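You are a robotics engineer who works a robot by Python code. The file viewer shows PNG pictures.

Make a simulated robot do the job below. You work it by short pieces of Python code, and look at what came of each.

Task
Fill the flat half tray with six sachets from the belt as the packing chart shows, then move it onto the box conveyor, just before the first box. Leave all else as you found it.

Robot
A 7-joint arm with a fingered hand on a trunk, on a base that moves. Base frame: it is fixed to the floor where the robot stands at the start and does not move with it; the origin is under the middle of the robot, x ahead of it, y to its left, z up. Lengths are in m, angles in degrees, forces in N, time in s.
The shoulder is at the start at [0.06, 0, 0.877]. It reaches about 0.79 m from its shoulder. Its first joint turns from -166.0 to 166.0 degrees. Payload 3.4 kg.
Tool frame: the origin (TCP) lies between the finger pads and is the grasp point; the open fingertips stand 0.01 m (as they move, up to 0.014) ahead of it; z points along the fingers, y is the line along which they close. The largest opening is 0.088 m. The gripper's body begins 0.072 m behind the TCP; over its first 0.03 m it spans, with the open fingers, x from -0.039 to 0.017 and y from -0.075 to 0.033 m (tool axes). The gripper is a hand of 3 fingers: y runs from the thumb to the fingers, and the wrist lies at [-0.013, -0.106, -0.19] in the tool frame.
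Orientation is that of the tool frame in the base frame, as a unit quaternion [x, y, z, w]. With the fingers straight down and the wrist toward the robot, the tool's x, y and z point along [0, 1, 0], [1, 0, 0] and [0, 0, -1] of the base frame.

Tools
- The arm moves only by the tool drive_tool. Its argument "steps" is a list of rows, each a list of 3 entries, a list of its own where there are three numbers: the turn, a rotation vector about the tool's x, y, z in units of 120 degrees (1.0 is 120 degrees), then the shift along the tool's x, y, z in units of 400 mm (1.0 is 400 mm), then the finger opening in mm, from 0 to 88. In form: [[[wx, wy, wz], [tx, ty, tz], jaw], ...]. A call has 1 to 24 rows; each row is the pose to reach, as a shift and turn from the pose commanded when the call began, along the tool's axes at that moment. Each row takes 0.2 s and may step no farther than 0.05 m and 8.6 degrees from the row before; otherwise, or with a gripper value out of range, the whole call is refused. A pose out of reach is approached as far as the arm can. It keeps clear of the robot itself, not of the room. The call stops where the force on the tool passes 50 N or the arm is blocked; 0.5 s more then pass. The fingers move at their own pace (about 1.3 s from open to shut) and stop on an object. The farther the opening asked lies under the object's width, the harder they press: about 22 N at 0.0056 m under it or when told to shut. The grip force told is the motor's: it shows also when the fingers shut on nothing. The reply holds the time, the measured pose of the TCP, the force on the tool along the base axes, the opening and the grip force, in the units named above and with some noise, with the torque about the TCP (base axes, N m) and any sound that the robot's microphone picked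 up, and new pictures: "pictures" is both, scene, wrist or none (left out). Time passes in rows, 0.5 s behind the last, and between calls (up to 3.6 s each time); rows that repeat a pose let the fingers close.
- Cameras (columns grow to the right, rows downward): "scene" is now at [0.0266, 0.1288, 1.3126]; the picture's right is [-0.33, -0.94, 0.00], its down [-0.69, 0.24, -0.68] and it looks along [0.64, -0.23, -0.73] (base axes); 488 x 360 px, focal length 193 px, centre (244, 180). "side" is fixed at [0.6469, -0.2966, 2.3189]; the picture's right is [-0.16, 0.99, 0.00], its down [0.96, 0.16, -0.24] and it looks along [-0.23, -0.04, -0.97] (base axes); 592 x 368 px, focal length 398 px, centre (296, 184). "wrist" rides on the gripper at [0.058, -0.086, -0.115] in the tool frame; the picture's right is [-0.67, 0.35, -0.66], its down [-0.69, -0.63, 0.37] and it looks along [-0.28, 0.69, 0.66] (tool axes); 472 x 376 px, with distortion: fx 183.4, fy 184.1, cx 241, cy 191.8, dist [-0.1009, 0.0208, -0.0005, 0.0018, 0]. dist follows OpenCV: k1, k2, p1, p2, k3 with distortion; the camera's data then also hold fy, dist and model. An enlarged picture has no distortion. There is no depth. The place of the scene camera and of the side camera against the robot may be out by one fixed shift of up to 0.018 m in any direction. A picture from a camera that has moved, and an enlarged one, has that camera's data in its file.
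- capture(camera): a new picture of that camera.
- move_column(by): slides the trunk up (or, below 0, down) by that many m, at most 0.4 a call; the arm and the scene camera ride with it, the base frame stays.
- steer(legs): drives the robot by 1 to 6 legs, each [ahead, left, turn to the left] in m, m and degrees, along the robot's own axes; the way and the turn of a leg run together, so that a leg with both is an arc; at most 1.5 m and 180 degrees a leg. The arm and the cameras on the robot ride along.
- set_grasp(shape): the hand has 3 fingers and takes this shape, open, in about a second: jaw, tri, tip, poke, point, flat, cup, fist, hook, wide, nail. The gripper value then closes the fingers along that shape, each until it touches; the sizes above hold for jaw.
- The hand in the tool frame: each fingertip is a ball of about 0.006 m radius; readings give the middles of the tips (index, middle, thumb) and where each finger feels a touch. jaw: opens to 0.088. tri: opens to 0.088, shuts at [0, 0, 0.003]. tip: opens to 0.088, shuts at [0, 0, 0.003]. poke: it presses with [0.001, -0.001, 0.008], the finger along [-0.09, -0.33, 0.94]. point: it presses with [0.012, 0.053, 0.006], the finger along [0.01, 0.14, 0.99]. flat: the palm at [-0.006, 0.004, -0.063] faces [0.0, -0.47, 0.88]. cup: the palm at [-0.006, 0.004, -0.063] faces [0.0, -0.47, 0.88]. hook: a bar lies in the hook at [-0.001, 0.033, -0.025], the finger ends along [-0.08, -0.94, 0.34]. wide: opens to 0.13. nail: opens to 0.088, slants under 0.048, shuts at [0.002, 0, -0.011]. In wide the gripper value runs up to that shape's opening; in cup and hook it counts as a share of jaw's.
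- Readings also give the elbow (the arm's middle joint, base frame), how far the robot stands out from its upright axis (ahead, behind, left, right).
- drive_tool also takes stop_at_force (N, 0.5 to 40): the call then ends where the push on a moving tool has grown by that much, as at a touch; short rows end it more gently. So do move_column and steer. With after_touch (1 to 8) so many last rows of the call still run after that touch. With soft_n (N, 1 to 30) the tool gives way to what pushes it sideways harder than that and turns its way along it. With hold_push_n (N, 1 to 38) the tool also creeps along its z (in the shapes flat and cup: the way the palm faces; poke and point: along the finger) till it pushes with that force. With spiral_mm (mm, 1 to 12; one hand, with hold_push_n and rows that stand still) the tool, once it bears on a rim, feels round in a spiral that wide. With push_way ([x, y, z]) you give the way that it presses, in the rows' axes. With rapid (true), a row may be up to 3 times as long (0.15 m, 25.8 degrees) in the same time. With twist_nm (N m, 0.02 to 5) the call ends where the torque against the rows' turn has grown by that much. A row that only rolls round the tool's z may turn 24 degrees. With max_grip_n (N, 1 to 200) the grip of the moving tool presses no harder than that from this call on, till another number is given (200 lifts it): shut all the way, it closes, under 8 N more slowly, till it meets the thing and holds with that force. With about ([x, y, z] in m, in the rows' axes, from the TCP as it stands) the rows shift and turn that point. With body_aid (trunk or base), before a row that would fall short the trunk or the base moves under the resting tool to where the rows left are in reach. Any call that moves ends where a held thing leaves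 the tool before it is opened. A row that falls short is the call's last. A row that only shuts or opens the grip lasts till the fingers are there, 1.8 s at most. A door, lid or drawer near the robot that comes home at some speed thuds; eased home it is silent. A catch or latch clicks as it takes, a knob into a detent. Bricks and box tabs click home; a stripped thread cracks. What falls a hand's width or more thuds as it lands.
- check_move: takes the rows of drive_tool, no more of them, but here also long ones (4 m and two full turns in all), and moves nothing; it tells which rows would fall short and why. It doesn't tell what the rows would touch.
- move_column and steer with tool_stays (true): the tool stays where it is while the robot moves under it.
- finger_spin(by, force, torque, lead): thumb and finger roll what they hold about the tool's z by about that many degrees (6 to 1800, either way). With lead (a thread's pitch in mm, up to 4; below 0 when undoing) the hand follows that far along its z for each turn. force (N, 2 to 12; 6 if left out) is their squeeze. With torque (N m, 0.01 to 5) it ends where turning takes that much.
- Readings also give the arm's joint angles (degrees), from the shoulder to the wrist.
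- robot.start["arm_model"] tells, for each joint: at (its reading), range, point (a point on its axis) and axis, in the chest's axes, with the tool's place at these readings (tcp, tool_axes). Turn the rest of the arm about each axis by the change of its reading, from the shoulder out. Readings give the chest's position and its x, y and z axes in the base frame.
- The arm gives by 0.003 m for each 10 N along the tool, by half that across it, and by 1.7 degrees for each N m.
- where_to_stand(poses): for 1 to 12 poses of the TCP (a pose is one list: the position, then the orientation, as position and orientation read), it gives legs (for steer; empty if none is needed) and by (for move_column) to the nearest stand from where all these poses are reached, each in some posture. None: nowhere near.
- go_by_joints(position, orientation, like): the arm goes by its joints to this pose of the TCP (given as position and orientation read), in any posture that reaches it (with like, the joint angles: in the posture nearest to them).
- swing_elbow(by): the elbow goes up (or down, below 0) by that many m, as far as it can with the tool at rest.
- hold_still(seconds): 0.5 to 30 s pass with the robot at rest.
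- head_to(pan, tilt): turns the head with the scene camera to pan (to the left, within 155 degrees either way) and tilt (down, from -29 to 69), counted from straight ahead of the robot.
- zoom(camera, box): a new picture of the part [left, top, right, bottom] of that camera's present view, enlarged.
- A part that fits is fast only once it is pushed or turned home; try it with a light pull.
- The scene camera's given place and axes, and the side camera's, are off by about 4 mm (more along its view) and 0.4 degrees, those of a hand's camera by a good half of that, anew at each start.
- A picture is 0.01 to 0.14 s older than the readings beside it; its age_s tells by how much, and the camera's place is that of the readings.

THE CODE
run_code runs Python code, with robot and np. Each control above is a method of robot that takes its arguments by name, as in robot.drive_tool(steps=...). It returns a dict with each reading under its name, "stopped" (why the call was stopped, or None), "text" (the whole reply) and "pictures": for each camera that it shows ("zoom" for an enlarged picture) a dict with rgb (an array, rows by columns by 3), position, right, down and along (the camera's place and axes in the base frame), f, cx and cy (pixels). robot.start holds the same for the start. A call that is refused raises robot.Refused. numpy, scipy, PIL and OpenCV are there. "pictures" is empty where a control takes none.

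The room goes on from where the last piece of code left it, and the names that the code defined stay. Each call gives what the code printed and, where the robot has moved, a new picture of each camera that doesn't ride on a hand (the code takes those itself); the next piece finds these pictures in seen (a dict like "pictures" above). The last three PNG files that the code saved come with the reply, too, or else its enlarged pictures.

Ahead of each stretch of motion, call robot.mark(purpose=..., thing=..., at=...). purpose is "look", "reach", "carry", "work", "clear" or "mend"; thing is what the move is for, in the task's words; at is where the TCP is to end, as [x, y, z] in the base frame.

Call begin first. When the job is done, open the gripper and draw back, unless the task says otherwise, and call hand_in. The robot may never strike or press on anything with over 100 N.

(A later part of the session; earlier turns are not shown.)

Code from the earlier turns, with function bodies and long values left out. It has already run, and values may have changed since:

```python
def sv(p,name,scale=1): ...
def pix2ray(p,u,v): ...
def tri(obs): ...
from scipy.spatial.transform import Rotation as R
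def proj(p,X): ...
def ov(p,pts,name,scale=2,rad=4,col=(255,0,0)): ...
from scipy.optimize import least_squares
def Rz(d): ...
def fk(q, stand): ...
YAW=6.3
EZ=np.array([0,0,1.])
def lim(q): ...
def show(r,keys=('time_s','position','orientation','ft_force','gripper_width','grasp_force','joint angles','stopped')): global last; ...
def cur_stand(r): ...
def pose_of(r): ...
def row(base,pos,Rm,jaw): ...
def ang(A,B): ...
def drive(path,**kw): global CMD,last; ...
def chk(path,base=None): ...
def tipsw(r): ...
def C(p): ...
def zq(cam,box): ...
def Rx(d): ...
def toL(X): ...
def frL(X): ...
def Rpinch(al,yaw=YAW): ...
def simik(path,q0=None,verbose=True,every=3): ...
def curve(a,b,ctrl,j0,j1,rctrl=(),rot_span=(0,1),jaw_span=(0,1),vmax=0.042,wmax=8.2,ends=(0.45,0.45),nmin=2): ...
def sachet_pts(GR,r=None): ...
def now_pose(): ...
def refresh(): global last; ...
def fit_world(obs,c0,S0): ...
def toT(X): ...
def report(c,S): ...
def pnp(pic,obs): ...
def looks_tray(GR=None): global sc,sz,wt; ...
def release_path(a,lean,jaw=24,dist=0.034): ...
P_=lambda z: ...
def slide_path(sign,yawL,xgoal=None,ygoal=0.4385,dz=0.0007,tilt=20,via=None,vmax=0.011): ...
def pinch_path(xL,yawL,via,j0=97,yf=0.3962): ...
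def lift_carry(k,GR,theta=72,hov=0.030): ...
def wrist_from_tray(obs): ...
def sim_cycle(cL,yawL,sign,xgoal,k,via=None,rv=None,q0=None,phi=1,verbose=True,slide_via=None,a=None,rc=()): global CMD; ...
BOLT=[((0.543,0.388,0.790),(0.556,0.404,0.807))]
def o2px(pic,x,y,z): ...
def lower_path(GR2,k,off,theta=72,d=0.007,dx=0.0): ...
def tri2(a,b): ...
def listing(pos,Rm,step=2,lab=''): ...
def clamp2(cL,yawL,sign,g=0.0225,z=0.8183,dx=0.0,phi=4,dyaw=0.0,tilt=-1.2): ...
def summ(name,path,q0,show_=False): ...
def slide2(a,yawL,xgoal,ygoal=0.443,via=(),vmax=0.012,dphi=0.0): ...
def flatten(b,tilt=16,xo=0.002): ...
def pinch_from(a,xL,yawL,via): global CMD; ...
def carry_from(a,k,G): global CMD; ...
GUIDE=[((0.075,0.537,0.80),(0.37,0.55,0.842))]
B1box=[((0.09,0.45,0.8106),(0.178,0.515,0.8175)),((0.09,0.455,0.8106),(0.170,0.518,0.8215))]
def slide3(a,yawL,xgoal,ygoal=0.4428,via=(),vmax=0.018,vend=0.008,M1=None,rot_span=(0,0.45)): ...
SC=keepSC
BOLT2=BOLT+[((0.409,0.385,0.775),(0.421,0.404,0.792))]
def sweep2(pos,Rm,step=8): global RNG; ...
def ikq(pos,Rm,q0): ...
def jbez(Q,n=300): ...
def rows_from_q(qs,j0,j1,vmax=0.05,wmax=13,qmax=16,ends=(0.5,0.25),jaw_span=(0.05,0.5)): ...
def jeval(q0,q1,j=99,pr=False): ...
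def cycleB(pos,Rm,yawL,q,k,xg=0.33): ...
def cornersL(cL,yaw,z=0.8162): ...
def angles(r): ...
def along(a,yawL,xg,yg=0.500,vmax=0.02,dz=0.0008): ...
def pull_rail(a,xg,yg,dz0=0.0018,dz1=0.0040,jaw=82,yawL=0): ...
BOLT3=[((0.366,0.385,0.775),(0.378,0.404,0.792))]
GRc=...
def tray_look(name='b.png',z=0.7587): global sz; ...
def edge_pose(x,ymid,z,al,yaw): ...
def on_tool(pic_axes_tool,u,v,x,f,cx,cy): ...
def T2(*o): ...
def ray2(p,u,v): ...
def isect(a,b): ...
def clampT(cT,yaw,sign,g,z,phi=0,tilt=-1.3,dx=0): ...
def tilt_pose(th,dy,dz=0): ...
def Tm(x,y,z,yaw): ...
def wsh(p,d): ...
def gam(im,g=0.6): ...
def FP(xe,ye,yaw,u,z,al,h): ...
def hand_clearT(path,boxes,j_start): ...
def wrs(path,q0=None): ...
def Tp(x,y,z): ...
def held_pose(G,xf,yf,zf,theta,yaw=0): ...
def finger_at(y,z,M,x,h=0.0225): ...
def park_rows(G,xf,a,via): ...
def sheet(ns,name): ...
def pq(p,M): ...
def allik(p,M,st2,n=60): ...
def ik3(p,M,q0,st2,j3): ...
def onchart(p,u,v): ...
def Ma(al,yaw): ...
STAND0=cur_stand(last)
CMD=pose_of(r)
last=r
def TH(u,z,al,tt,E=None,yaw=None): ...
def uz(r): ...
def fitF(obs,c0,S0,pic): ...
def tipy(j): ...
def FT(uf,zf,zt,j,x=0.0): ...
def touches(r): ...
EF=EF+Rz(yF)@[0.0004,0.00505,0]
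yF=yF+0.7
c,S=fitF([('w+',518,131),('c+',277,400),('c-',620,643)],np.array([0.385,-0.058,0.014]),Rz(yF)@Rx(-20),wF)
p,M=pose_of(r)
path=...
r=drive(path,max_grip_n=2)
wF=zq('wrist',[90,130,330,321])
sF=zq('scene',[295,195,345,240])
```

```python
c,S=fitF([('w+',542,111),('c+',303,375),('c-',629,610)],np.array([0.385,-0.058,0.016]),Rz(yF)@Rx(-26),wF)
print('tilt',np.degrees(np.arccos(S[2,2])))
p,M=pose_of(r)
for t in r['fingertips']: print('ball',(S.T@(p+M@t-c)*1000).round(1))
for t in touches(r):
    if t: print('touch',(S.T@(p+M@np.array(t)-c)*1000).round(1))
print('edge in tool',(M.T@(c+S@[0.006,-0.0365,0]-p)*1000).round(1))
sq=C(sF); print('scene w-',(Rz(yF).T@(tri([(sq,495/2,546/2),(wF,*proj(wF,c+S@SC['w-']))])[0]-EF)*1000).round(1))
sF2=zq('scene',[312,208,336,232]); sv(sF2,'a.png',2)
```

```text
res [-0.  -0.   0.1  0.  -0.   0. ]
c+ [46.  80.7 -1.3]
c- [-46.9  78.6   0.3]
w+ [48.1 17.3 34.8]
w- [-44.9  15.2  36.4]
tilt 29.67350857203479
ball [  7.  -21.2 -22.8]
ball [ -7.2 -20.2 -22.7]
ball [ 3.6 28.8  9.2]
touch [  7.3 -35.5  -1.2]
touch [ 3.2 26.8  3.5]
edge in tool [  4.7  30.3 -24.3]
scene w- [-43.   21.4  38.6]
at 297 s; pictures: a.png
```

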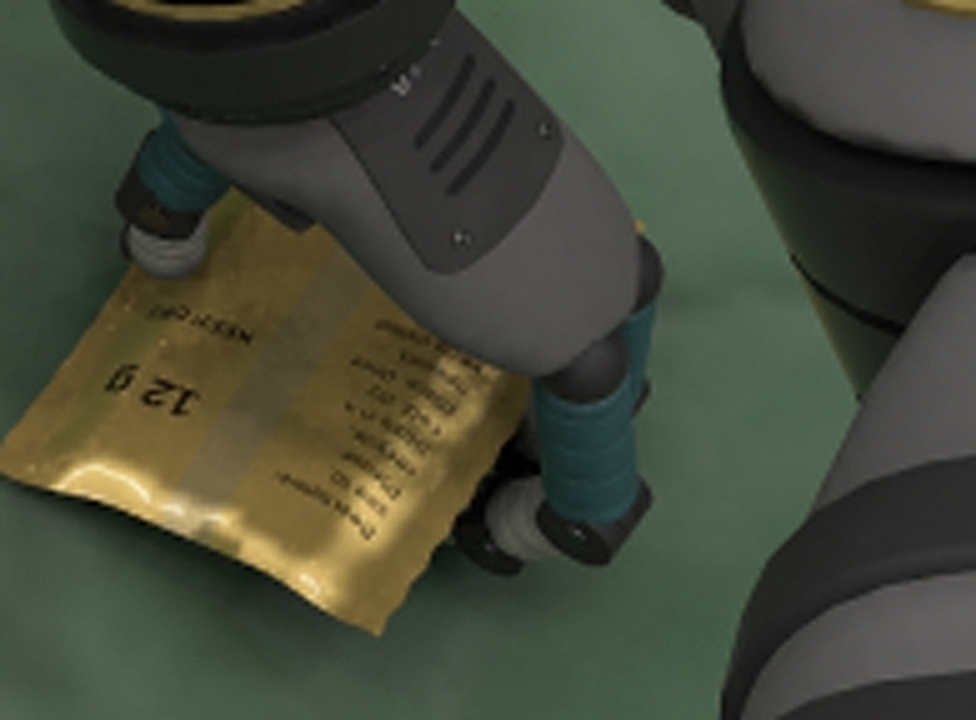

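```python
p,M=pose_of(r); al0=np.degrees(np.arctan2(-M[2,2],(Rz(yF).T@M[:,2])[1])); eW=Rz(yF).T@(p+M@[0,0.0303,-0.0243]-EF); print(al0,eW)
off=CMD[0]-p
def jmod(rho):
    need=(11.0+26.6*np.cos(np.radians(rho)))/np.sin(np.radians(rho)); return min(46,46-(59.8-need)/0.85)
rhos=np.linspace(29.7+90-al0,56,400); js=np.array([jmod(x) for x in rhos]); cost=(js[0]-js)+0.45*(rhos-rhos[0])
path=[]
for k in range(1,16):
    rho=np.interp(k/15*cost[-1],cost,rhos); f=(rho-rhos[0])/(56-rhos[0]); th=29.7+2.5*f; al=90-(rho-th); j=jmod(rho)
    e=np.array([eW[0],eW[1]+0.073*(np.cos(np.radians(29.7))-np.cos(np.radians(th)))-0.001*f,eW[2]+0.073*(np.sin(np.radians(th))-np.sin(np.radians(29.7)))])
    Rm=Rpinch(al,yF); P=EF+Rz(yF)@e-Rm@np.array([0,0.0303-0.35*(46-j)/1000,-0.0243])+off*(1-f)
    path.append((P,Rm,0)); hh=(j+13)/2000
    print(round(rho,1),round(al,1),round(j,1),[((Rz(yF).T@(P+Rm@np.array(t)-EF))*1000).round(1)[1:] for t in ([0,hh,0.0033],[0,-hh,0.0025])])
qs=summ('flip',path,last['joint angles'])
robot.mark(purpose='mend',thing='butter sachet on the floor',at=path[-1][0].tolist())
r=drive(path,max_grip_n=3)
print(angles(r),uz(r),r['fingertips'],touches(r))
wF=zq('wrist',[90,130,330,321]); sv(wF,'c.png',2)
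sF=zq('scene',[295,195,345,240]); sv(sF,'a.png',2)
```

```text
87.85939934686886 [0.0029 0.0164 0.0356]
34.4 85.5 44.2 [array([21.2,  8. ]), array([78.2, 13.2])]
35.5 84.5 41.7 [array([22. ,  8.2]), array([76.4, 14.2])]
36.7 83.5 39.3 [array([22.8,  8.5]), array([74.7, 15.2])]
37.9 82.4 36.9 [array([23.6,  8.8]), array([72.9, 16.2])]
39.2 81.3 34.5 [array([24.5,  9.2]), array([71.3, 17.2])]
40.6 80.0 32.1 [array([25.3,  9.5]), array([69.6, 18.1])]
42.0 78.8 29.8 [array([26.2, 10. ]), array([68. , 19.1])]
43.5 77.4 27.5 [array([27.1, 10.5]), array([66.4, 20. ])]
45.0 76.0 25.2 [array([28., 11.]), array([64.9, 21. ])]
46.6 74.6 23.0 [array([28.9, 11.6]), array([63.4, 21.9])]
48.4 73.1 20.8 [array([29.8, 12.2]), array([61.9, 22.8])]
50.1 71.5 18.6 [array([30.7, 12.9]), array([60.5, 23.7])]
52.0 69.8 16.5 [array([31.7, 13.7]), array([59.1, 24.6])]
54.0 68.0 14.4 [array([32.6, 14.5]), array([57.7, 25.5])]
56.0 66.2 12.4 [array([33.5, 15.4]), array([56.4, 26.4])]
flip 15 end [ 48. 100.  40.  74.  85. -51. -26.] lim 12 err 0.0000 pole 0.242 self -0.698 dq 3
{'time_s': 300.7, 'position': [0.3802, -0.0659, 0.0236], 'orientation': [0.945, -0.251, 0.053, -0.202], 'ft_force': [1.2, -0.6, 0.6], 'gripper_width': 0.0144, 'grasp_force': 2.8, 'joint angles': [48.6, 99.5, 39.7, 73.5, 86.1, -50.5, -27.0], 'stopped': None}
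[(-55, 0.0307), None, (60, 0.0219)] [array([ 6.8, 31.9, 15.1]), array([-6.8, 30.7, 14.6]), array([ 2.6, 53.5, 27.2])] [[0.0046, 0.0129, 0.0035], [-0.009, 0.0142, 0.0035], [0.0003, -0.0118, 0.0013]] [[0.0066, 0.0163, -0.0151], None, [-0.0002, -0.0069, 0.0049]]
at 301 s; pictures: scene, side, c.png, a.png
```

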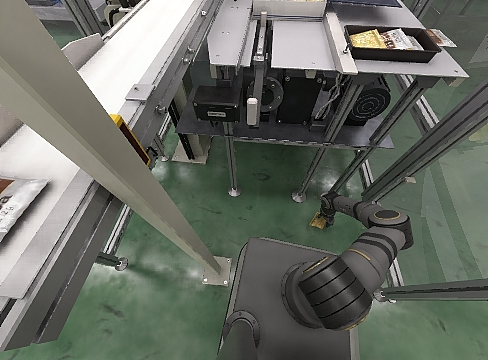

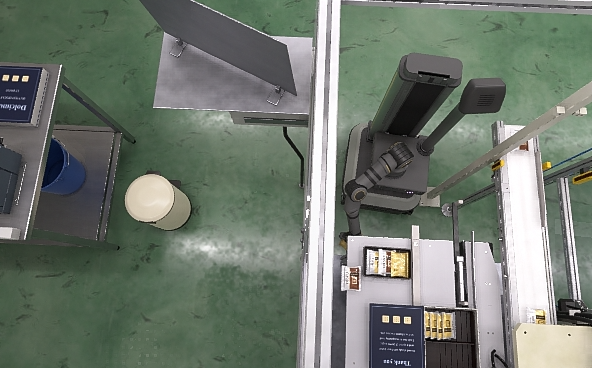

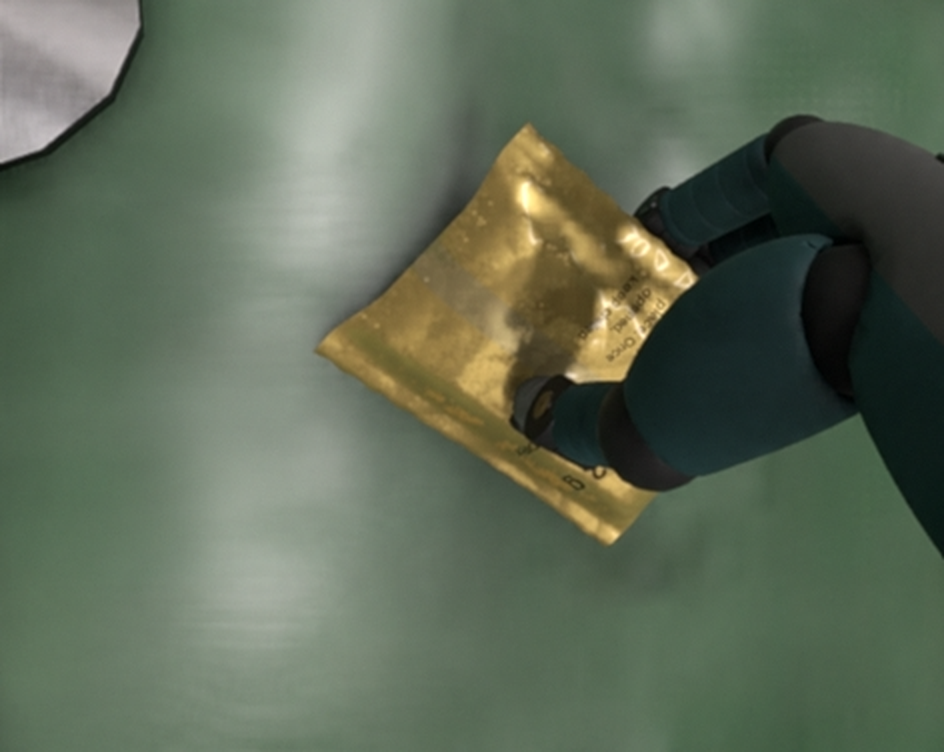

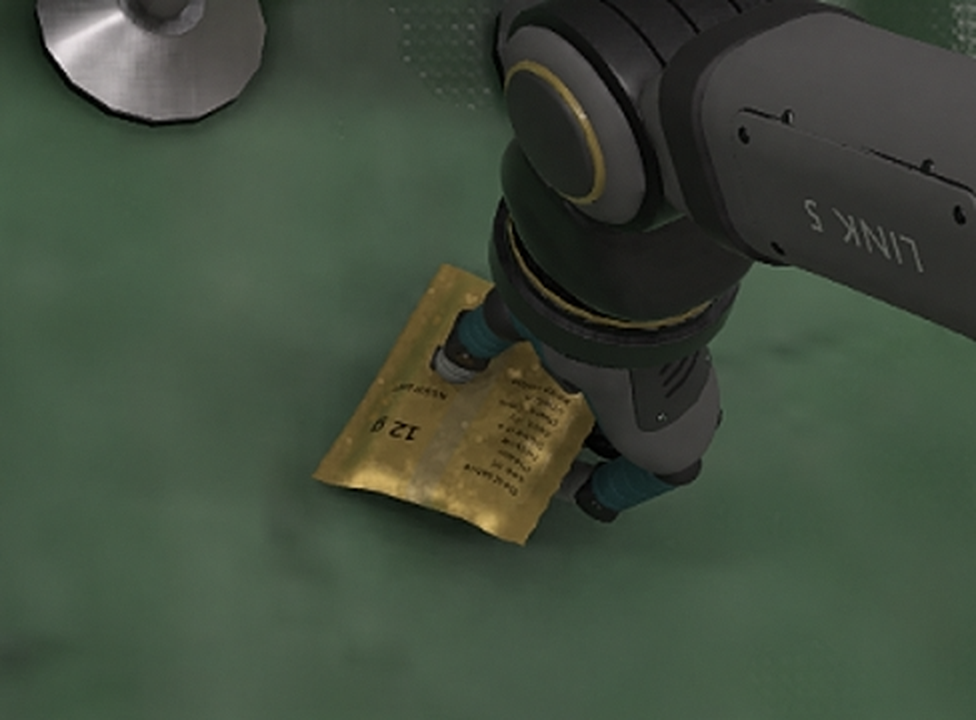

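```python
c,S=fitF([('w+',529,124),('c+',314,350),('c-',611,546)],np.array([0.383,-0.062,0.018]),Rz(yF)@Rx(-30),wF)
print('tilt',np.degrees(np.arccos(S[2,2])))
p,M=pose_of(r)
for t in r['fingertips']: print('ball',(S.T@(p+M@t-c)*1000).round(1))
for t in touches(r):
    if t: print('touch',(S.T@(p+M@np.array(t)-c)*1000).round(1))
print('edge in tool',(M.T@(c+S@[0.006,-0.0365,0]-p)*1000).round(1))
```

```text
res [-0. -0.  0.  0. -0. -0.]
c+ [45.2 73.7  4.2]
c- [-47.5  66.2   3.9]
w+ [49.4 19.3 52.7]
w- [-43.3  11.8  52.4]
tilt 41.66007497766281
ball [  4.9   0.3 -17.4]
ball [ -8.7   0.6 -17.8]
ball [2.5 8.6 6.3]
touch [  6.1 -18.1 -12.9]
touch [1.7 9.9 0.3]
edge in tool [  6.8  12.  -37.1]
at 301 s; pictures: none, as the robot has not moved
```

```python
def fitF2(obs,c0,S0,pic,thumb=None,footz=None):
    def res(v):
        Bm=R.from_rotvec(v[3:]).as_matrix()@S0; out=[]
        for k,u,vv in obs: out+=list((proj(pic,v[:3]+Bm@np.array(SC[k]))*2-[u,vv])/2/pic['f']*150)
        if thumb is not None: out.append(((Bm.T@(thumb-v[:3]))[2]-0.0103)*1000)
        if footz is not None: out+=[((v[:3]+Bm@np.array(SC[k]))[2]-footz)*500 for k in ('c+','c-')]
        return np.r_[out,(v[:3]-c0)/0.05,v[3:]/1.0]
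    so=least_squares(res,np.r_[c0,0,0,0]); v=so.x; S=R.from_rotvec(v[3:]).as_matrix()@S0
    print('res',so.fun[:-6].round(1)); return v[:3],S
c,S=fitF2([('w+',529,124),('c+',314,350),('c-',611,546)],np.array([0.383,-0.062,0.018]),Rz(yF)@Rx(-30),wF,thumb=tipsw(r)[2],footz=0.0)
for k in SC: print(k,((Rz(yF).T@(c+S@SC[k]-EF))*1000).round(1))
print('tilt',np.degrees(np.arccos(S[2,2])))
for t in r['fingertips']: print('ball',(S.T@(p+M@t-c)*1000).round(1))
for t in touches(r):
    if t: print('touch',(S.T@(p+M@np.array(t)-c)*1000).round(1))
print('edge in tool',(M.T@(c+S@[0.006,-0.0365,0]-p)*1000).round(1))
```

```text
res [-0.2  0.   0.6  0.2 -0.7 -0.2  0.1  0.3  0.5]
c+ [44.3 73.5  0.7]
c- [-48.5  66.4   1.1]
w+ [48.9 16.3 45.8]
w- [-43.8   9.2  46.2]
tilt 38.17585493742158
ball [  5.9  -2.7 -12.7]
ball [ -7.7  -2.5 -13.2]
ball [ 3.3  7.  10.4]
touch [  7.  -20.9  -7.1]
touch [2.6 8.  4.4]
edge in tool [  6.2  17.3 -32.3]
at 301 s; pictures: none, as the robot has not moved
```

```python
a=CMD; uvec=Rz(yF)@np.array([0,1,0.])
path=[(a[0]+EZ*dz+uvec*du,Rpinch(al,yF),0) for dz,du,al in ((0.002,0.001,64),(0.005,0.002,62),(0.009,0.003,60),(0.015,0.003,58),(0.026,0.002,57),(0.042,0,56),(0.055,-0.002,56))]
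r=drive(path,max_grip_n=4)
print(angles(r),r['fingertips'],touches(r))
wF=zq('wrist',[90,130,330,321]); sv(wF,'c.png',2)
sF=zq('scene',[295,190,355,240]); sv(sF,'a.png',2)
```

```text
{'time_s': 302.7, 'position': [0.3812, -0.0683, 0.0792], 'orientation': [0.924, -0.246, 0.072, -0.284], 'ft_force': [0.6, 0.4, -0.4], 'gripper_width': 0.0124, 'grasp_force': 4.1, 'joint angles': [60.3, 90.7, 43.5, 86.8, 90.5, -46.1, -33.1], 'stopped': None}
[(-51, 0.0748), (-40, 0.0739), (34, 0.0795)] [[0.0047, 0.0109, 0.0032], [-0.0094, 0.0124, 0.0026], [0.0011, -0.0107, 0.0023]] [[0.0054, 0.0056, 0.0015], [-0.0087, 0.0066, 0.002], [0.0009, -0.0039, 0.0023]]
at 303 s; pictures: scene, side, c.png, a.png
```

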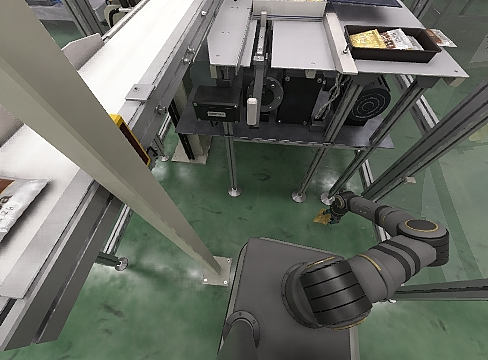

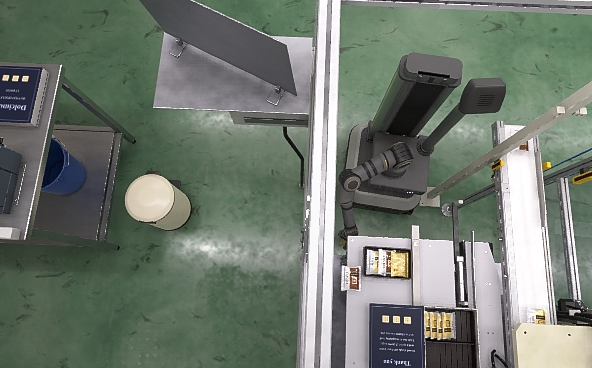

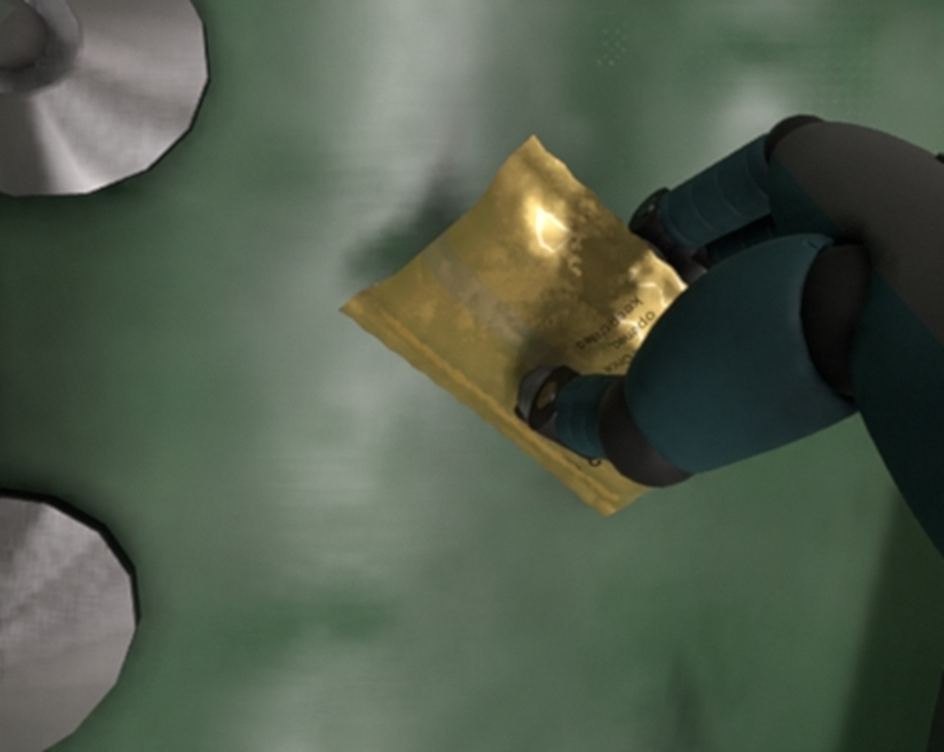

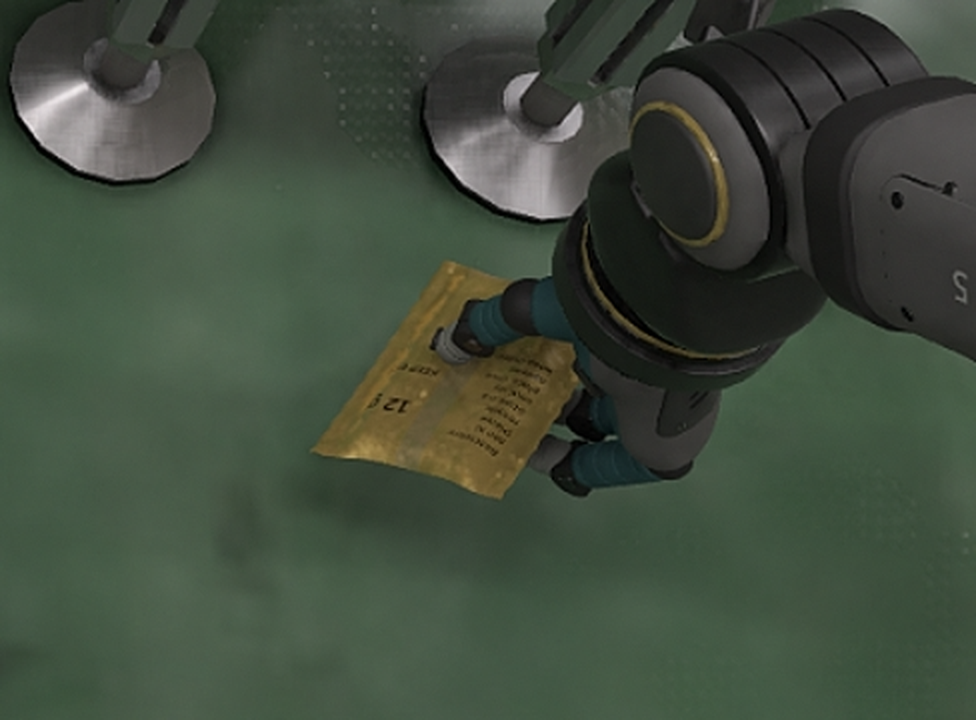

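```python
up=(np.array([0.315,-0.07,0.335]),Rpinch(55,-20))
pth=curve(CMD,up,[CMD[0]+[-0.02,0,0.08],up[0]+[0.005,0,-0.10]],0,0,vmax=0.04,ends=(0.45,0.4))
qs=summ('up',pth,last['joint angles']); wrs(pth)
robot.mark(purpose='carry',thing='butter sachet',at=[0.445,-0.07,0.85])
r=drive(pth,max_grip_n=4); print(r['elbow'],r['chest position'])
if not r['stopped']:
    r=robot.move_column(by=0.4); show(r)
    if not r['stopped']:
        r=robot.move_column(by=round(1.060-r['chest position'][2],3)); show(r); print(r['chest position'],r['robot x, y, heading'])
last=r; CMD=pose_of(r)
```

```text
up 9 end [ 93.  52.  74. 124. 115. -60. -51.] lim 23 err 0.0000 pole 0.242 self -0.609 dq 7
min wrist y -0.086, elbow y -0.163
{'time_s': 305.2, 'position': [0.3159, -0.0706, 0.3346], 'orientation': [0.939, -0.165, 0.054, -0.296], 'ft_force': [-0.4, -0.1, -0.4], 'gripper_width': 0.0125, 'grasp_force': 4.6, 'joint angles': [93.3, 53.7, 74.6, 123.6, 113.8, -60.8, -51.1], 'stopped': None}
[0.026, -0.1446, 0.6965] [-0.0561, 0.0718, 0.5474]
{'time_s': 310.5, 'position': [0.3152, -0.0703, 0.7337], 'orientation': [0.94, -0.164, 0.054, -0.296], 'ft_force': [-0.6, 0.9, 0.8], 'gripper_width': 0.0096, 'grasp_force': 4.0, 'joint angles': [93.4, 54.4, 74.8, 123.6, 113.2, -61.1, -50.8], 'stopped': None}
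{'time_s': 312.4, 'position': [0.3162, -0.0706, 0.8455], 'orientation': [0.94, -0.164, 0.054, -0.296], 'ft_force': [-0.1, 0.3, -1.0], 'gripper_width': 0.0096, 'grasp_force': 3.4, 'joint angles': [93.2, 54.3, 74.7, 123.6, 113.2, -61.0, -50.7], 'stopped': None}
[-0.0567, 0.0736, 1.0602] [-0.0598, 0.0735, -0.1]
at 312 s; pictures: scene, side
```

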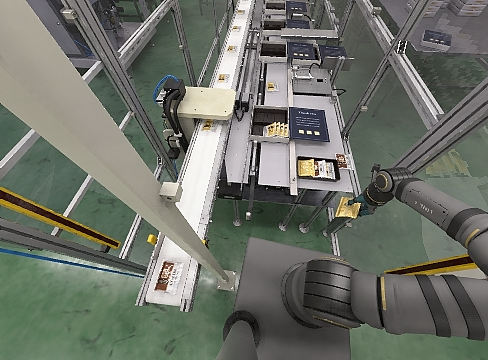

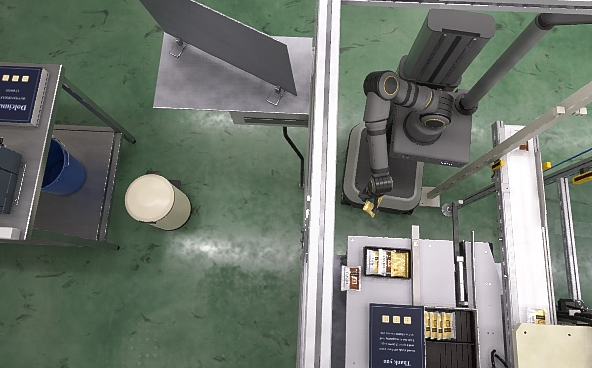

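```python
r=robot.steer(legs=[[0.125,0,0]]); show(r); last=r; CMD=pose_of(r); print(r['chest position'],r['robot x, y, heading'],STAND0)
wt=zq('wrist',[90,130,330,321]); sv(wt,'c.png',2)
sc=zq('scene',[290,160,400,242]); sv(sc,'a.png',2)
sz=zq('side',[325,205,435,273]); sv(sz,'b.png',2)
```

```text
{'time_s': 313.9, 'position': [0.4379, -0.0716, 0.8478], 'orientation': [0.94, -0.164, 0.054, -0.296], 'ft_force': [-0.2, -0.3, 1.0], 'gripper_width': 0.0096, 'grasp_force': 3.6, 'joint angles': [93.5, 54.2, 74.9, 123.6, 113.4, -61.1, -50.9], 'stopped': None}
[0.0654, 0.0735, 1.0608] [0.0643, 0.0746, 0.1] (0.0685, 0.0734, -0.0, 1.061)
at 314 s; pictures: scene, side, c.png, a.png, b.png
```

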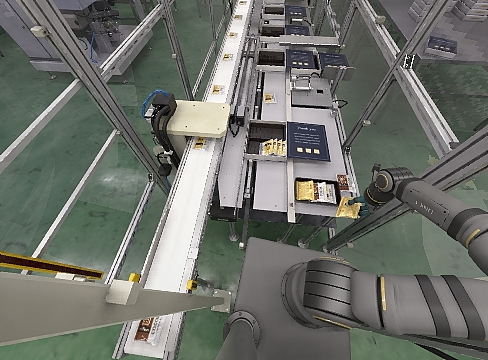

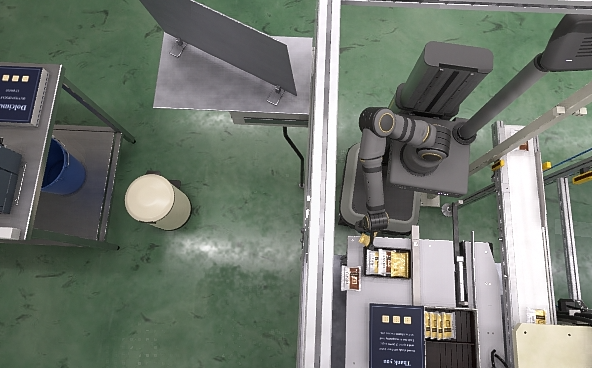

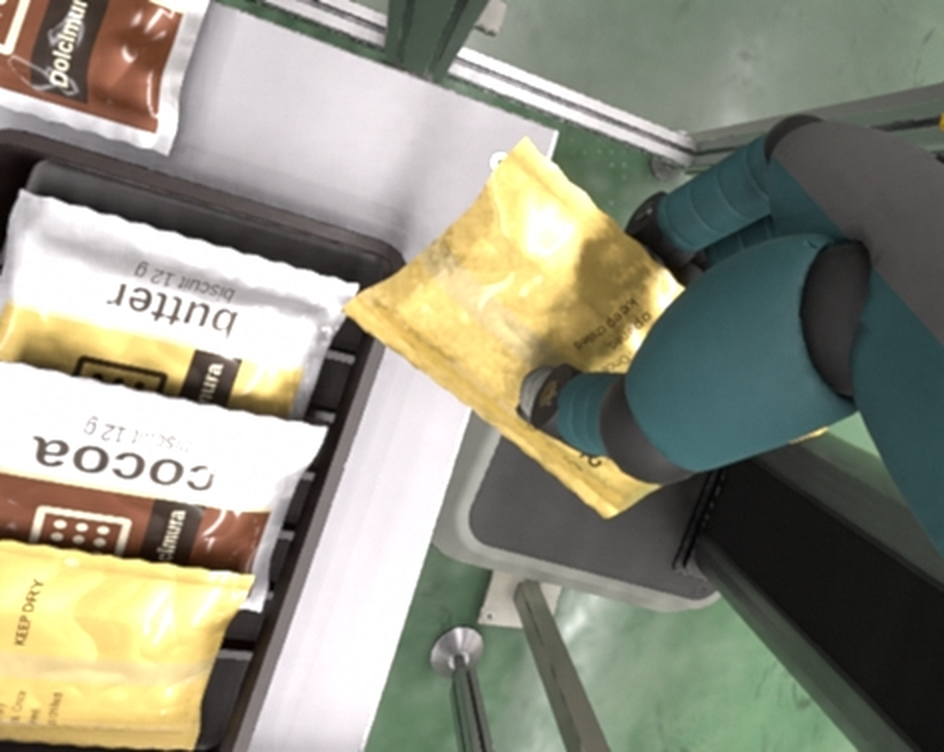

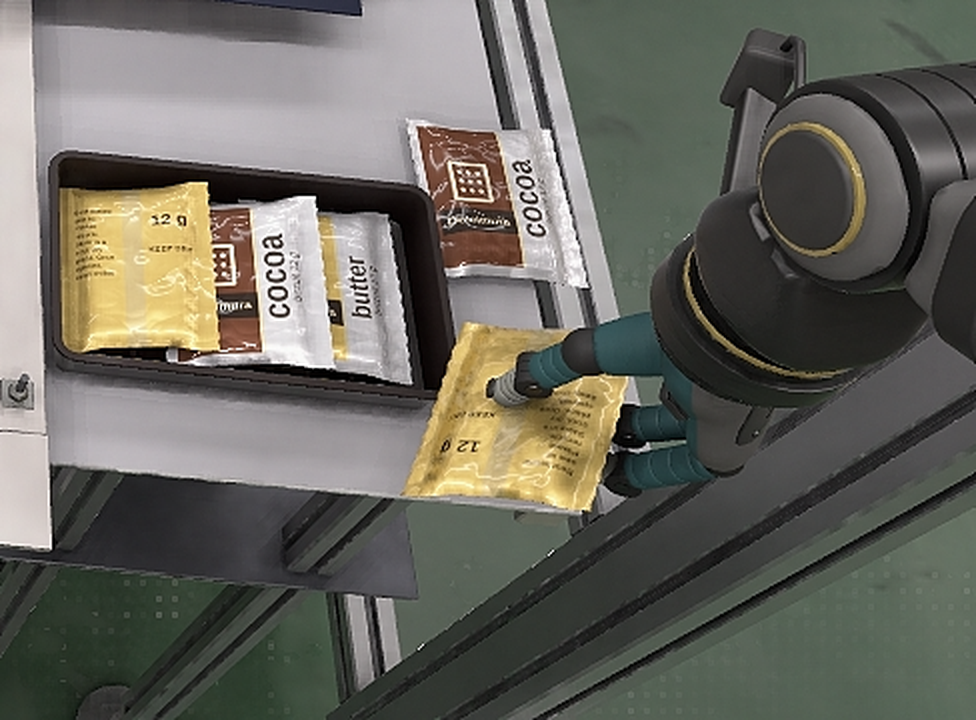

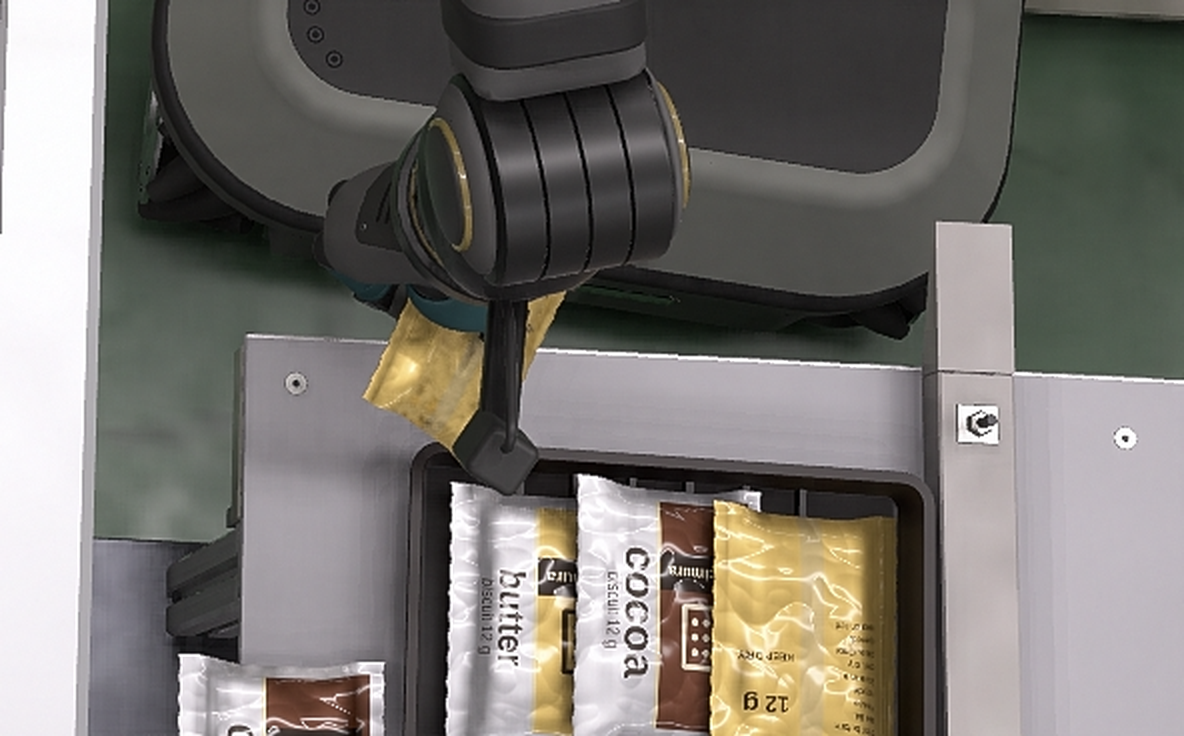

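```python
p,M=pose_of(last)
def fitG(obs,pic,G0,r_=None,thumb_off=0.0100):
    r_=r_ or last; p,M=pose_of(r_); ft=np.array(r_['fingertips'])
    def res(v):
        S=R.from_rotvec(v[3:]).as_matrix()@G0[1]; out=[]
        for k,u,vv in obs: out+=list((proj(pic,p+M@(v[:3]+S@np.array(SC[k])))*2-[u,vv])/2/pic['f']*130)
        d=[(S.T@(t-v[:3]))[2] for t in ft]
        out+=[(d[2]+(d[0]+d[1])/2)*500,(d[0]-d[1])*300]
        return np.r_[out,(v[:3]-G0[0])/0.03,v[3:]/0.5]
    so=least_squares(res,np.r_[G0[0],0,0,0]); v=so.x; S=R.from_rotvec(v[3:]).as_matrix()@G0[1]
    print('res',so.fun[:-6].round(1),'tips in sachet',[(S.T@(t-v[:3])*1000).round(1) for t in ft]); return v[:3],S
G2=fitG([('w+',527,136),('c+',343,308),('c-',607,519)],wt,(np.array([0,0,0.002]),GRc[1])); print(G2)
pts=[p+M@(G2[0]+G2[1]@np.array(SC[k])) for k in SC]
for k,X,(pic,u,v) in zip(SC,pts,[(sc,464,324),(sc,403,495),(sz,363,398),(sc,587,512)]):
    q_=C(pic); d=pix2ray(q_,u/2,v/2); e=(q_['position']+d*((X-q_['position'])@d))-X; print(k,(e*1000).round(1))
print(BOLT,BOLT2,BOLT3,GUIDE,B1box)
```

```text
res [-0.  -0.1  0.1  0.1 -0.1 -0.1 -0.  -0. ] tips in sachet [array([ 7.5,  1.5, -9.3]), array([-8.1,  2.1, -9.3]), array([1.7, 5. , 9.2])]
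(array([-0.0017,  0.0008, -0.0008]), array([[ 0.9994, -0.0331,  0.0051],
       [-0.0008, -0.1754, -0.9845],
       [ 0.0335,  0.9839, -0.1754]]))
c+ [ 1.4  4.8 -1.3]
c- [ 0.8  4.6 -1.4]
w+ [-0.4  5.7  0.8]
w- [-0.2  5.6 -2.9]
[((0.543, 0.388, 0.79), (0.556, 0.404, 0.807))] [((0.543, 0.388, 0.79), (0.556, 0.404, 0.807)), ((0.409, 0.385, 0.775), (0.421, 0.404, 0.792))] [((0.366, 0.385, 0.775), (0.378, 0.404, 0.792))] [((0.075, 0.537, 0.8), (0.37, 0.55, 0.842))] [((0.09, 0.45, 0.8106), (0.178, 0.515, 0.8175)), ((0.09, 0.455, 0.8106), (0.17, 0.518, 0.8215))]
at 314 s; pictures: none, as the robot has not moved
```

```python
BB=np.array([0.0,0.005,0.001])
FLIP=np.diag([-1.,1,-1])
def heldL(G,xf,yf,zf,theta,flip=False,yaw=0):
    S=Rz(YAW+yaw)@Rx(-theta)
    if flip: S=S@FLIP
    cen=frL([xf,yf,zf])-S[:,1]*0.0365; M=S@G[1].T; return (cen-M@G[0],M)
hovB=heldL(G2,0.592,0.4545,0.811+0.022,62,True)
print(toL(hovB[0]),np.degrees(np.arcsin(-hovB[1][2,2])))
for via in ([Rpinch(85,-95)],[Rpinch(75,-70),Rpinch(110,-130)],[Rpinch(90,-60),Rpinch(120,-140)]):
    trB=curve(CMD,hovB,[CMD[0]+[0.06,0.08,0.07],hovB[0]+[0.02,-0.12,0.06]],0,0,rctrl=via,vmax=0.04,wmax=8.2,ends=(0.5,0.35))
    qs=summ('trB',trB,last['joint angles'])
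st_=cur_stand(last)
for q,w in zip(qs,trB):
    P=fk(q,st_)[2]; print(toL(w[0]).round(3),q.round(0),'elb',P[3].round(2),'j6',P[5].round(2))
```

```text
[0.5902 0.4372 0.8642] 51.85355088760275
trB 22 end [  9. 100.  82.  64. 164. -40.  92.] lim 0 err 0.0000 pole 0.250 self 0.080 dq 10
trB 22 end [  9. 100.  82.  64. 164. -40.  92.] lim 0 err 0.0000 pole 0.250 self 0.080 dq 11
trB 22 end [  9. 100.  82.  64. 164. -40.  92.] lim 0 err 0.0001 pole 0.250 self 0.080 dq 12
[ 0.435 -0.111  0.855] [ 90.  52.  75. 123. 115. -64. -45.] elb [ 0.16 -0.14  1.21] j6 [ 0.43 -0.07  1.07]
[ 0.445 -0.095  0.864] [ 83.  50.  75. 121. 118. -68. -37.] elb [ 0.18 -0.13  1.22] j6 [ 0.45 -0.04  1.08]
[ 0.458 -0.073  0.873] [ 74.  49.  73. 117. 122. -74. -27.] elb [ 0.21 -0.11  1.23] j6 [ 0.48 -0.01  1.09]
[ 0.469 -0.05   0.881] [ 64.  49.  71. 111. 126. -81. -19.] elb [ 0.24 -0.1   1.22] j6 [0.5  0.02 1.1 ]
[ 0.479 -0.026  0.887] [ 55.  51.  68. 105. 130. -87. -11.] elb [ 0.27 -0.08  1.22] j6 [0.53 0.05 1.1 ]
[ 0.489 -0.002  0.892] [ 47.  53.  65.  97. 135. -93.  -3.] elb [ 0.3  -0.06  1.21] j6 [0.55 0.08 1.1 ]
[0.499 0.023 0.895] [ 40.  56.  63.  90. 139. -98.   4.] elb [ 0.32 -0.05  1.19] j6 [0.58 0.1  1.09]
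[0.508 0.048 0.899] [  33.   60.   61.   82.  144. -102.   11.] elb [ 0.34 -0.03  1.18] j6 [0.6  0.11 1.09]
[0.516 0.073 0.901] [  28.   63.   59.   74.  149. -106.   18.] elb [ 0.35 -0.01  1.16] j6 [0.62 0.13 1.09]
[0.524 0.099 0.903] [  23.   67.   58.   66.  154. -108.   25.] elb [0.36 0.01 1.15] j6 [0.64 0.14 1.08]
[0.532 0.125 0.904] [  18.   70.   58.   59.  158. -110.   32.] elb [0.37 0.02 1.13] j6 [0.65 0.15 1.07]
[0.54  0.152 0.905] [  14.   73.   58.   52.  163. -110.   40.] elb [0.38 0.04 1.12] j6 [0.66 0.16 1.06]
[0.547 0.179 0.905] [  12.   78.   62.   47.  164. -110.   49.] elb [0.38 0.05 1.1 ] j6 [0.67 0.17 1.05]
[0.555 0.206 0.905] [  11.   82.   68.   43.  164. -107.   57.] elb [0.39 0.06 1.08] j6 [0.67 0.18 1.04]
[0.562 0.235 0.903] [  10.   86.   72.   42.  164. -103.   65.] elb [0.39 0.06 1.07] j6 [0.67 0.19 1.03]
[0.568 0.264 0.901] [ 10.  88.  76.  43. 164. -96.  72.] elb [0.39 0.06 1.06] j6 [0.67 0.2  1.02]
[0.574 0.294 0.899] [ 10.  90.  79.  47. 164. -87.  78.] elb [0.39 0.06 1.05] j6 [0.66 0.21 1.01]
[0.58  0.327 0.894] [ 11.  93.  81.  51. 164. -77.  83.] elb [0.39 0.06 1.04] j6 [0.64 0.23 1.  ]
[0.586 0.361 0.888] [ 11.  95.  82.  56. 164. -66.  87.] elb [0.39 0.06 1.03] j6 [0.63 0.25 0.99]
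[0.589 0.397 0.879] [ 11.  97.  82.  60. 164. -54.  90.] elb [0.39 0.06 1.02] j6 [0.61 0.27 0.97]
[0.591 0.425 0.87 ] [ 10.  99.  83.  63. 164. -45.  92.] elb [0.38 0.06 1.02] j6 [0.59 0.29 0.96]
[0.59  0.437 0.864] [  9. 100.  82.  64. 164. -40.  92.] elb [0.38 0.07 1.01] j6 [0.58 0.3  0.95]
at 314 s; pictures: none, as the robot has not moved
```

```python
for xs in (0.592,0.48,0.335):
    for th in (62,75):
        w=heldL(G2,xs,0.4545,0.811,th,True); o=[]
        for j3 in (60,80,100):
            q,e=ik3(w[0],w[1],np.array([10,95,j3,70,160,-40,92]),st_,j3); P=fk(q,st_)[2]; o.append('%s elb z %.2f'%(q.round(0),P[3][2]))
        print(xs,th,' | '.join(o))
print(robot.check_move(steps=[row(CMD,*w) for w in trB])['text'])
```

```text
0.592 62 [  3.  89.  60.  62. 203. -42.  70.] elb z 1.05 | [  8. 101.  80.  62. 168. -41.  87.] elb z 1.00 | [  8. 114. 100.  62. 136. -46. 102.] elb z 0.96
0.592 75 [ -1.  83.  60.  61. 184. -38.  91.] elb z 1.08 | [  3.  95.  80.  61. 150. -41. 108.] elb z 1.03 | [  3. 108. 100.  61. 121. -49. 119.] elb z 0.99
0.48 62 [ 15.  82.  60.  98. 223. -23.  46.] elb z 1.08 | [ 25. 108.  80.  98. 138. -23. 110.] elb z 0.97 | [ 25. 135. 100.  98.  97. -44. 129.] elb z 0.88
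0.48 75 [  9.  73.  60.  97. 201. -17.  78.] elb z 1.12 | [ 18.  97.  80.  97. 120. -25. 138.] elb z 1.02 | [ 18. 123. 100.  97.  88. -47. 147.] elb z 0.92
0.335 62 [ 21.  82.  60. 128. 297. -17. -34.] elb z 1.08 | [ 43. 149.  80. 126.  68. -49. 151.] elb z 0.83 | [ 44. 203. 100. 126.  45. -89. 124.] elb z 0.82
0.335 75 [  9.  63.  60. 128. 319. -14. -34.] elb z 1.16 | [ 28. 116.  80. 128.  60. -36. 186.] elb z 0.94 | [ 28. 172. 100. 128.  45. -76. 151.] elb z 0.80
every row is in reach
fingertips at the last pose, as now bent (base frame): [[0.532, 0.509, 0.867], [0.546, 0.511, 0.867], [0.539, 0.494, 0.856]]
at 314 s; pictures: scene, side
```

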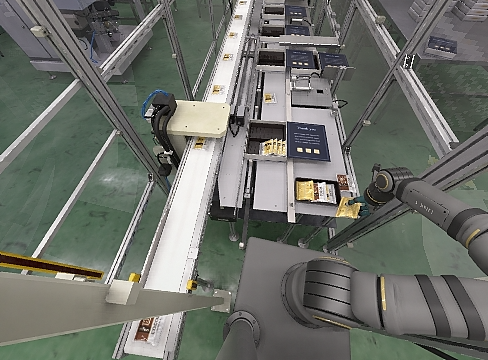

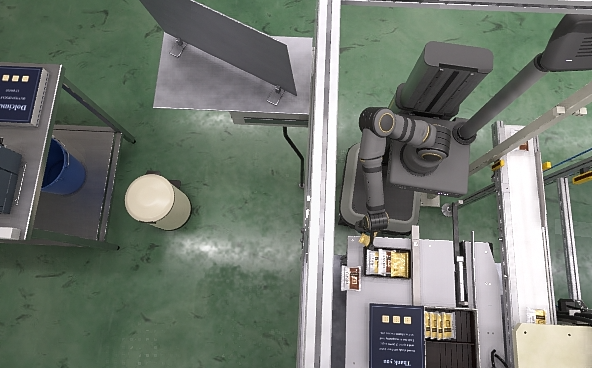

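```python
hovB=heldL(G2,0.592,0.4545,0.811+0.022,72,True); q0=np.array(last['joint angles'])
res_=[]
for c1 in ([0.0,0.12,0.03],[0.04,0.16,0.04],[0.08,0.05,0.04]):
  for c2 in ([-0.06,-0.14,0.05],[0.0,-0.08,0.04]):
    for al in (70,90,110,130):
        tr_=curve(CMD,hovB,[CMD[0]+c1,hovB[0]+c2],0,0,rctrl=[Rpinch(al,-95)],vmax=0.04,wmax=8.2,ends=(0.5,0.35))
        qs=np.array(simik(tr_,q0=q0,verbose=False)); res_.append((round(min(lim(q).min() for q in qs)),len(tr_),c1,c2,al,qs[:,4].max().round(),qs[:,5].min().round(),qs[-1].round(0),np.abs(np.diff(qs,axis=0)).max().round()))
res_.sort(key=lambda t:-t[0])
for t in res_[:8]: print(t)
```

```text
(0, 22, [0.0, 0.12, 0.03], [-0.06, -0.14, 0.05], 70, np.float64(164.0), np.float64(-73.0), array([  4.,  90.,  75.,  63., 164., -39., 101.]), np.float64(12.0))
(0, 22, [0.0, 0.12, 0.03], [-0.06, -0.14, 0.05], 90, np.float64(164.0), np.float64(-85.0), array([  4.,  90.,  75.,  63., 164., -39., 101.]), np.float64(11.0))
(0, 22, [0.0, 0.12, 0.03], [-0.06, -0.14, 0.05], 110, np.float64(164.0), np.float64(-97.0), array([  4.,  90.,  75.,  63., 164., -39., 101.]), np.float64(10.0))
(0, 23, [0.0, 0.12, 0.03], [-0.06, -0.14, 0.05], 130, np.float64(164.0), np.float64(-109.0), array([  4.,  90.,  75.,  63., 163., -39., 102.]), np.float64(11.0))
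(0, 22, [0.0, 0.12, 0.03], [0.0, -0.08, 0.04], 70, np.float64(164.0), np.float64(-75.0), array([  4.,  90.,  75.,  63., 164., -39., 101.]), np.float64(12.0))
(0, 22, [0.0, 0.12, 0.03], [0.0, -0.08, 0.04], 90, np.float64(164.0), np.float64(-88.0), array([  4.,  90.,  75.,  63., 164., -39., 101.]), np.float64(11.0))
(0, 22, [0.0, 0.12, 0.03], [0.0, -0.08, 0.04], 110, np.float64(164.0), np.float64(-100.0), array([  4.,  90.,  75.,  63., 164., -39., 101.]), np.float64(11.0))
(0, 23, [0.0, 0.12, 0.03], [0.0, -0.08, 0.04], 130, np.float64(164.0), np.float64(-115.0), array([  5.,  91.,  76.,  63., 162., -39., 102.]), np.float64(12.0))
at 314 s; pictures: none, as the robot has not moved
```

```python
trB=curve(CMD,hovB,[CMD[0]+[0.0,0.12,0.04],hovB[0]+[-0.03,-0.12,0.05]],0,0,rctrl=[Rpinch(85,-95)],vmax=0.04,wmax=8.2,ends=(0.5,0.35))
print(chk(trB)); print(np.array([w[0] for w in trB])[::3].round(3))
robot.mark(purpose='carry',thing='butter sachet',at=hovB[0].tolist())
r=drive(trB,max_grip_n=4); print(r['elbow'],(np.array(r['position'])-CMD[0]).round(4),ang(pose_of(r)[1],CMD[1]))
pts=sachet_pts(G2)
wt=zq('wrist',[60,90,400,370]); ov(wt,pts+[frL([x,y,0.8135]) for x in (0.54,0.57,0.6,0.63,0.66) for y in (0.409,0.432)],'c.png')
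sc=zq('scene',[170,135,250,194]); ov(C(sc),pts+[frL([x,y,0.8135]) for x in (0.54,0.57,0.6,0.63,0.66) for y in (0.409,0.432)],'a.png')
sz=zq('side',[470,265,570,327]); ov(C(sz),pts+[frL([x,y,0.8135]) for x in (0.54,0.57,0.6,0.63,0.66) for y in (0.409,0.432)],'b.png')
```

```text
every row is in reach
fingertips at the last pose, as now bent (base frame): [[0.531, 0.515, 0.868], [0.545, 0.517, 0.868], [0.538, 0.499, 0.86]]
[[ 0.438 -0.059  0.852]
 [ 0.445  0.018  0.869]
 [ 0.457  0.105  0.882]
 [ 0.473  0.194  0.89 ]
 [ 0.489  0.283  0.893]
 [ 0.507  0.369  0.891]
 [ 0.525  0.452  0.882]
 [ 0.538  0.505  0.867]]
{'time_s': 318.7, 'position': [0.5385, 0.5057, 0.8648], 'orientation': [-0.058, 0.968, 0.24, -0.033], 'ft_force': [-1.0, -0.7, 0.4], 'gripper_width': 0.0091, 'grasp_force': 4.2, 'joint angles': [5.9, 92.4, 83.3, 64.4, 150.9, -41.9, 110.5], 'stopped': None}
[0.3862, 0.0801, 1.0194] [ 0.0004  0.0008 -0.0019] 0.4343522459380134
at 319 s; pictures: scene, side, c.png, a.png, b.png
```

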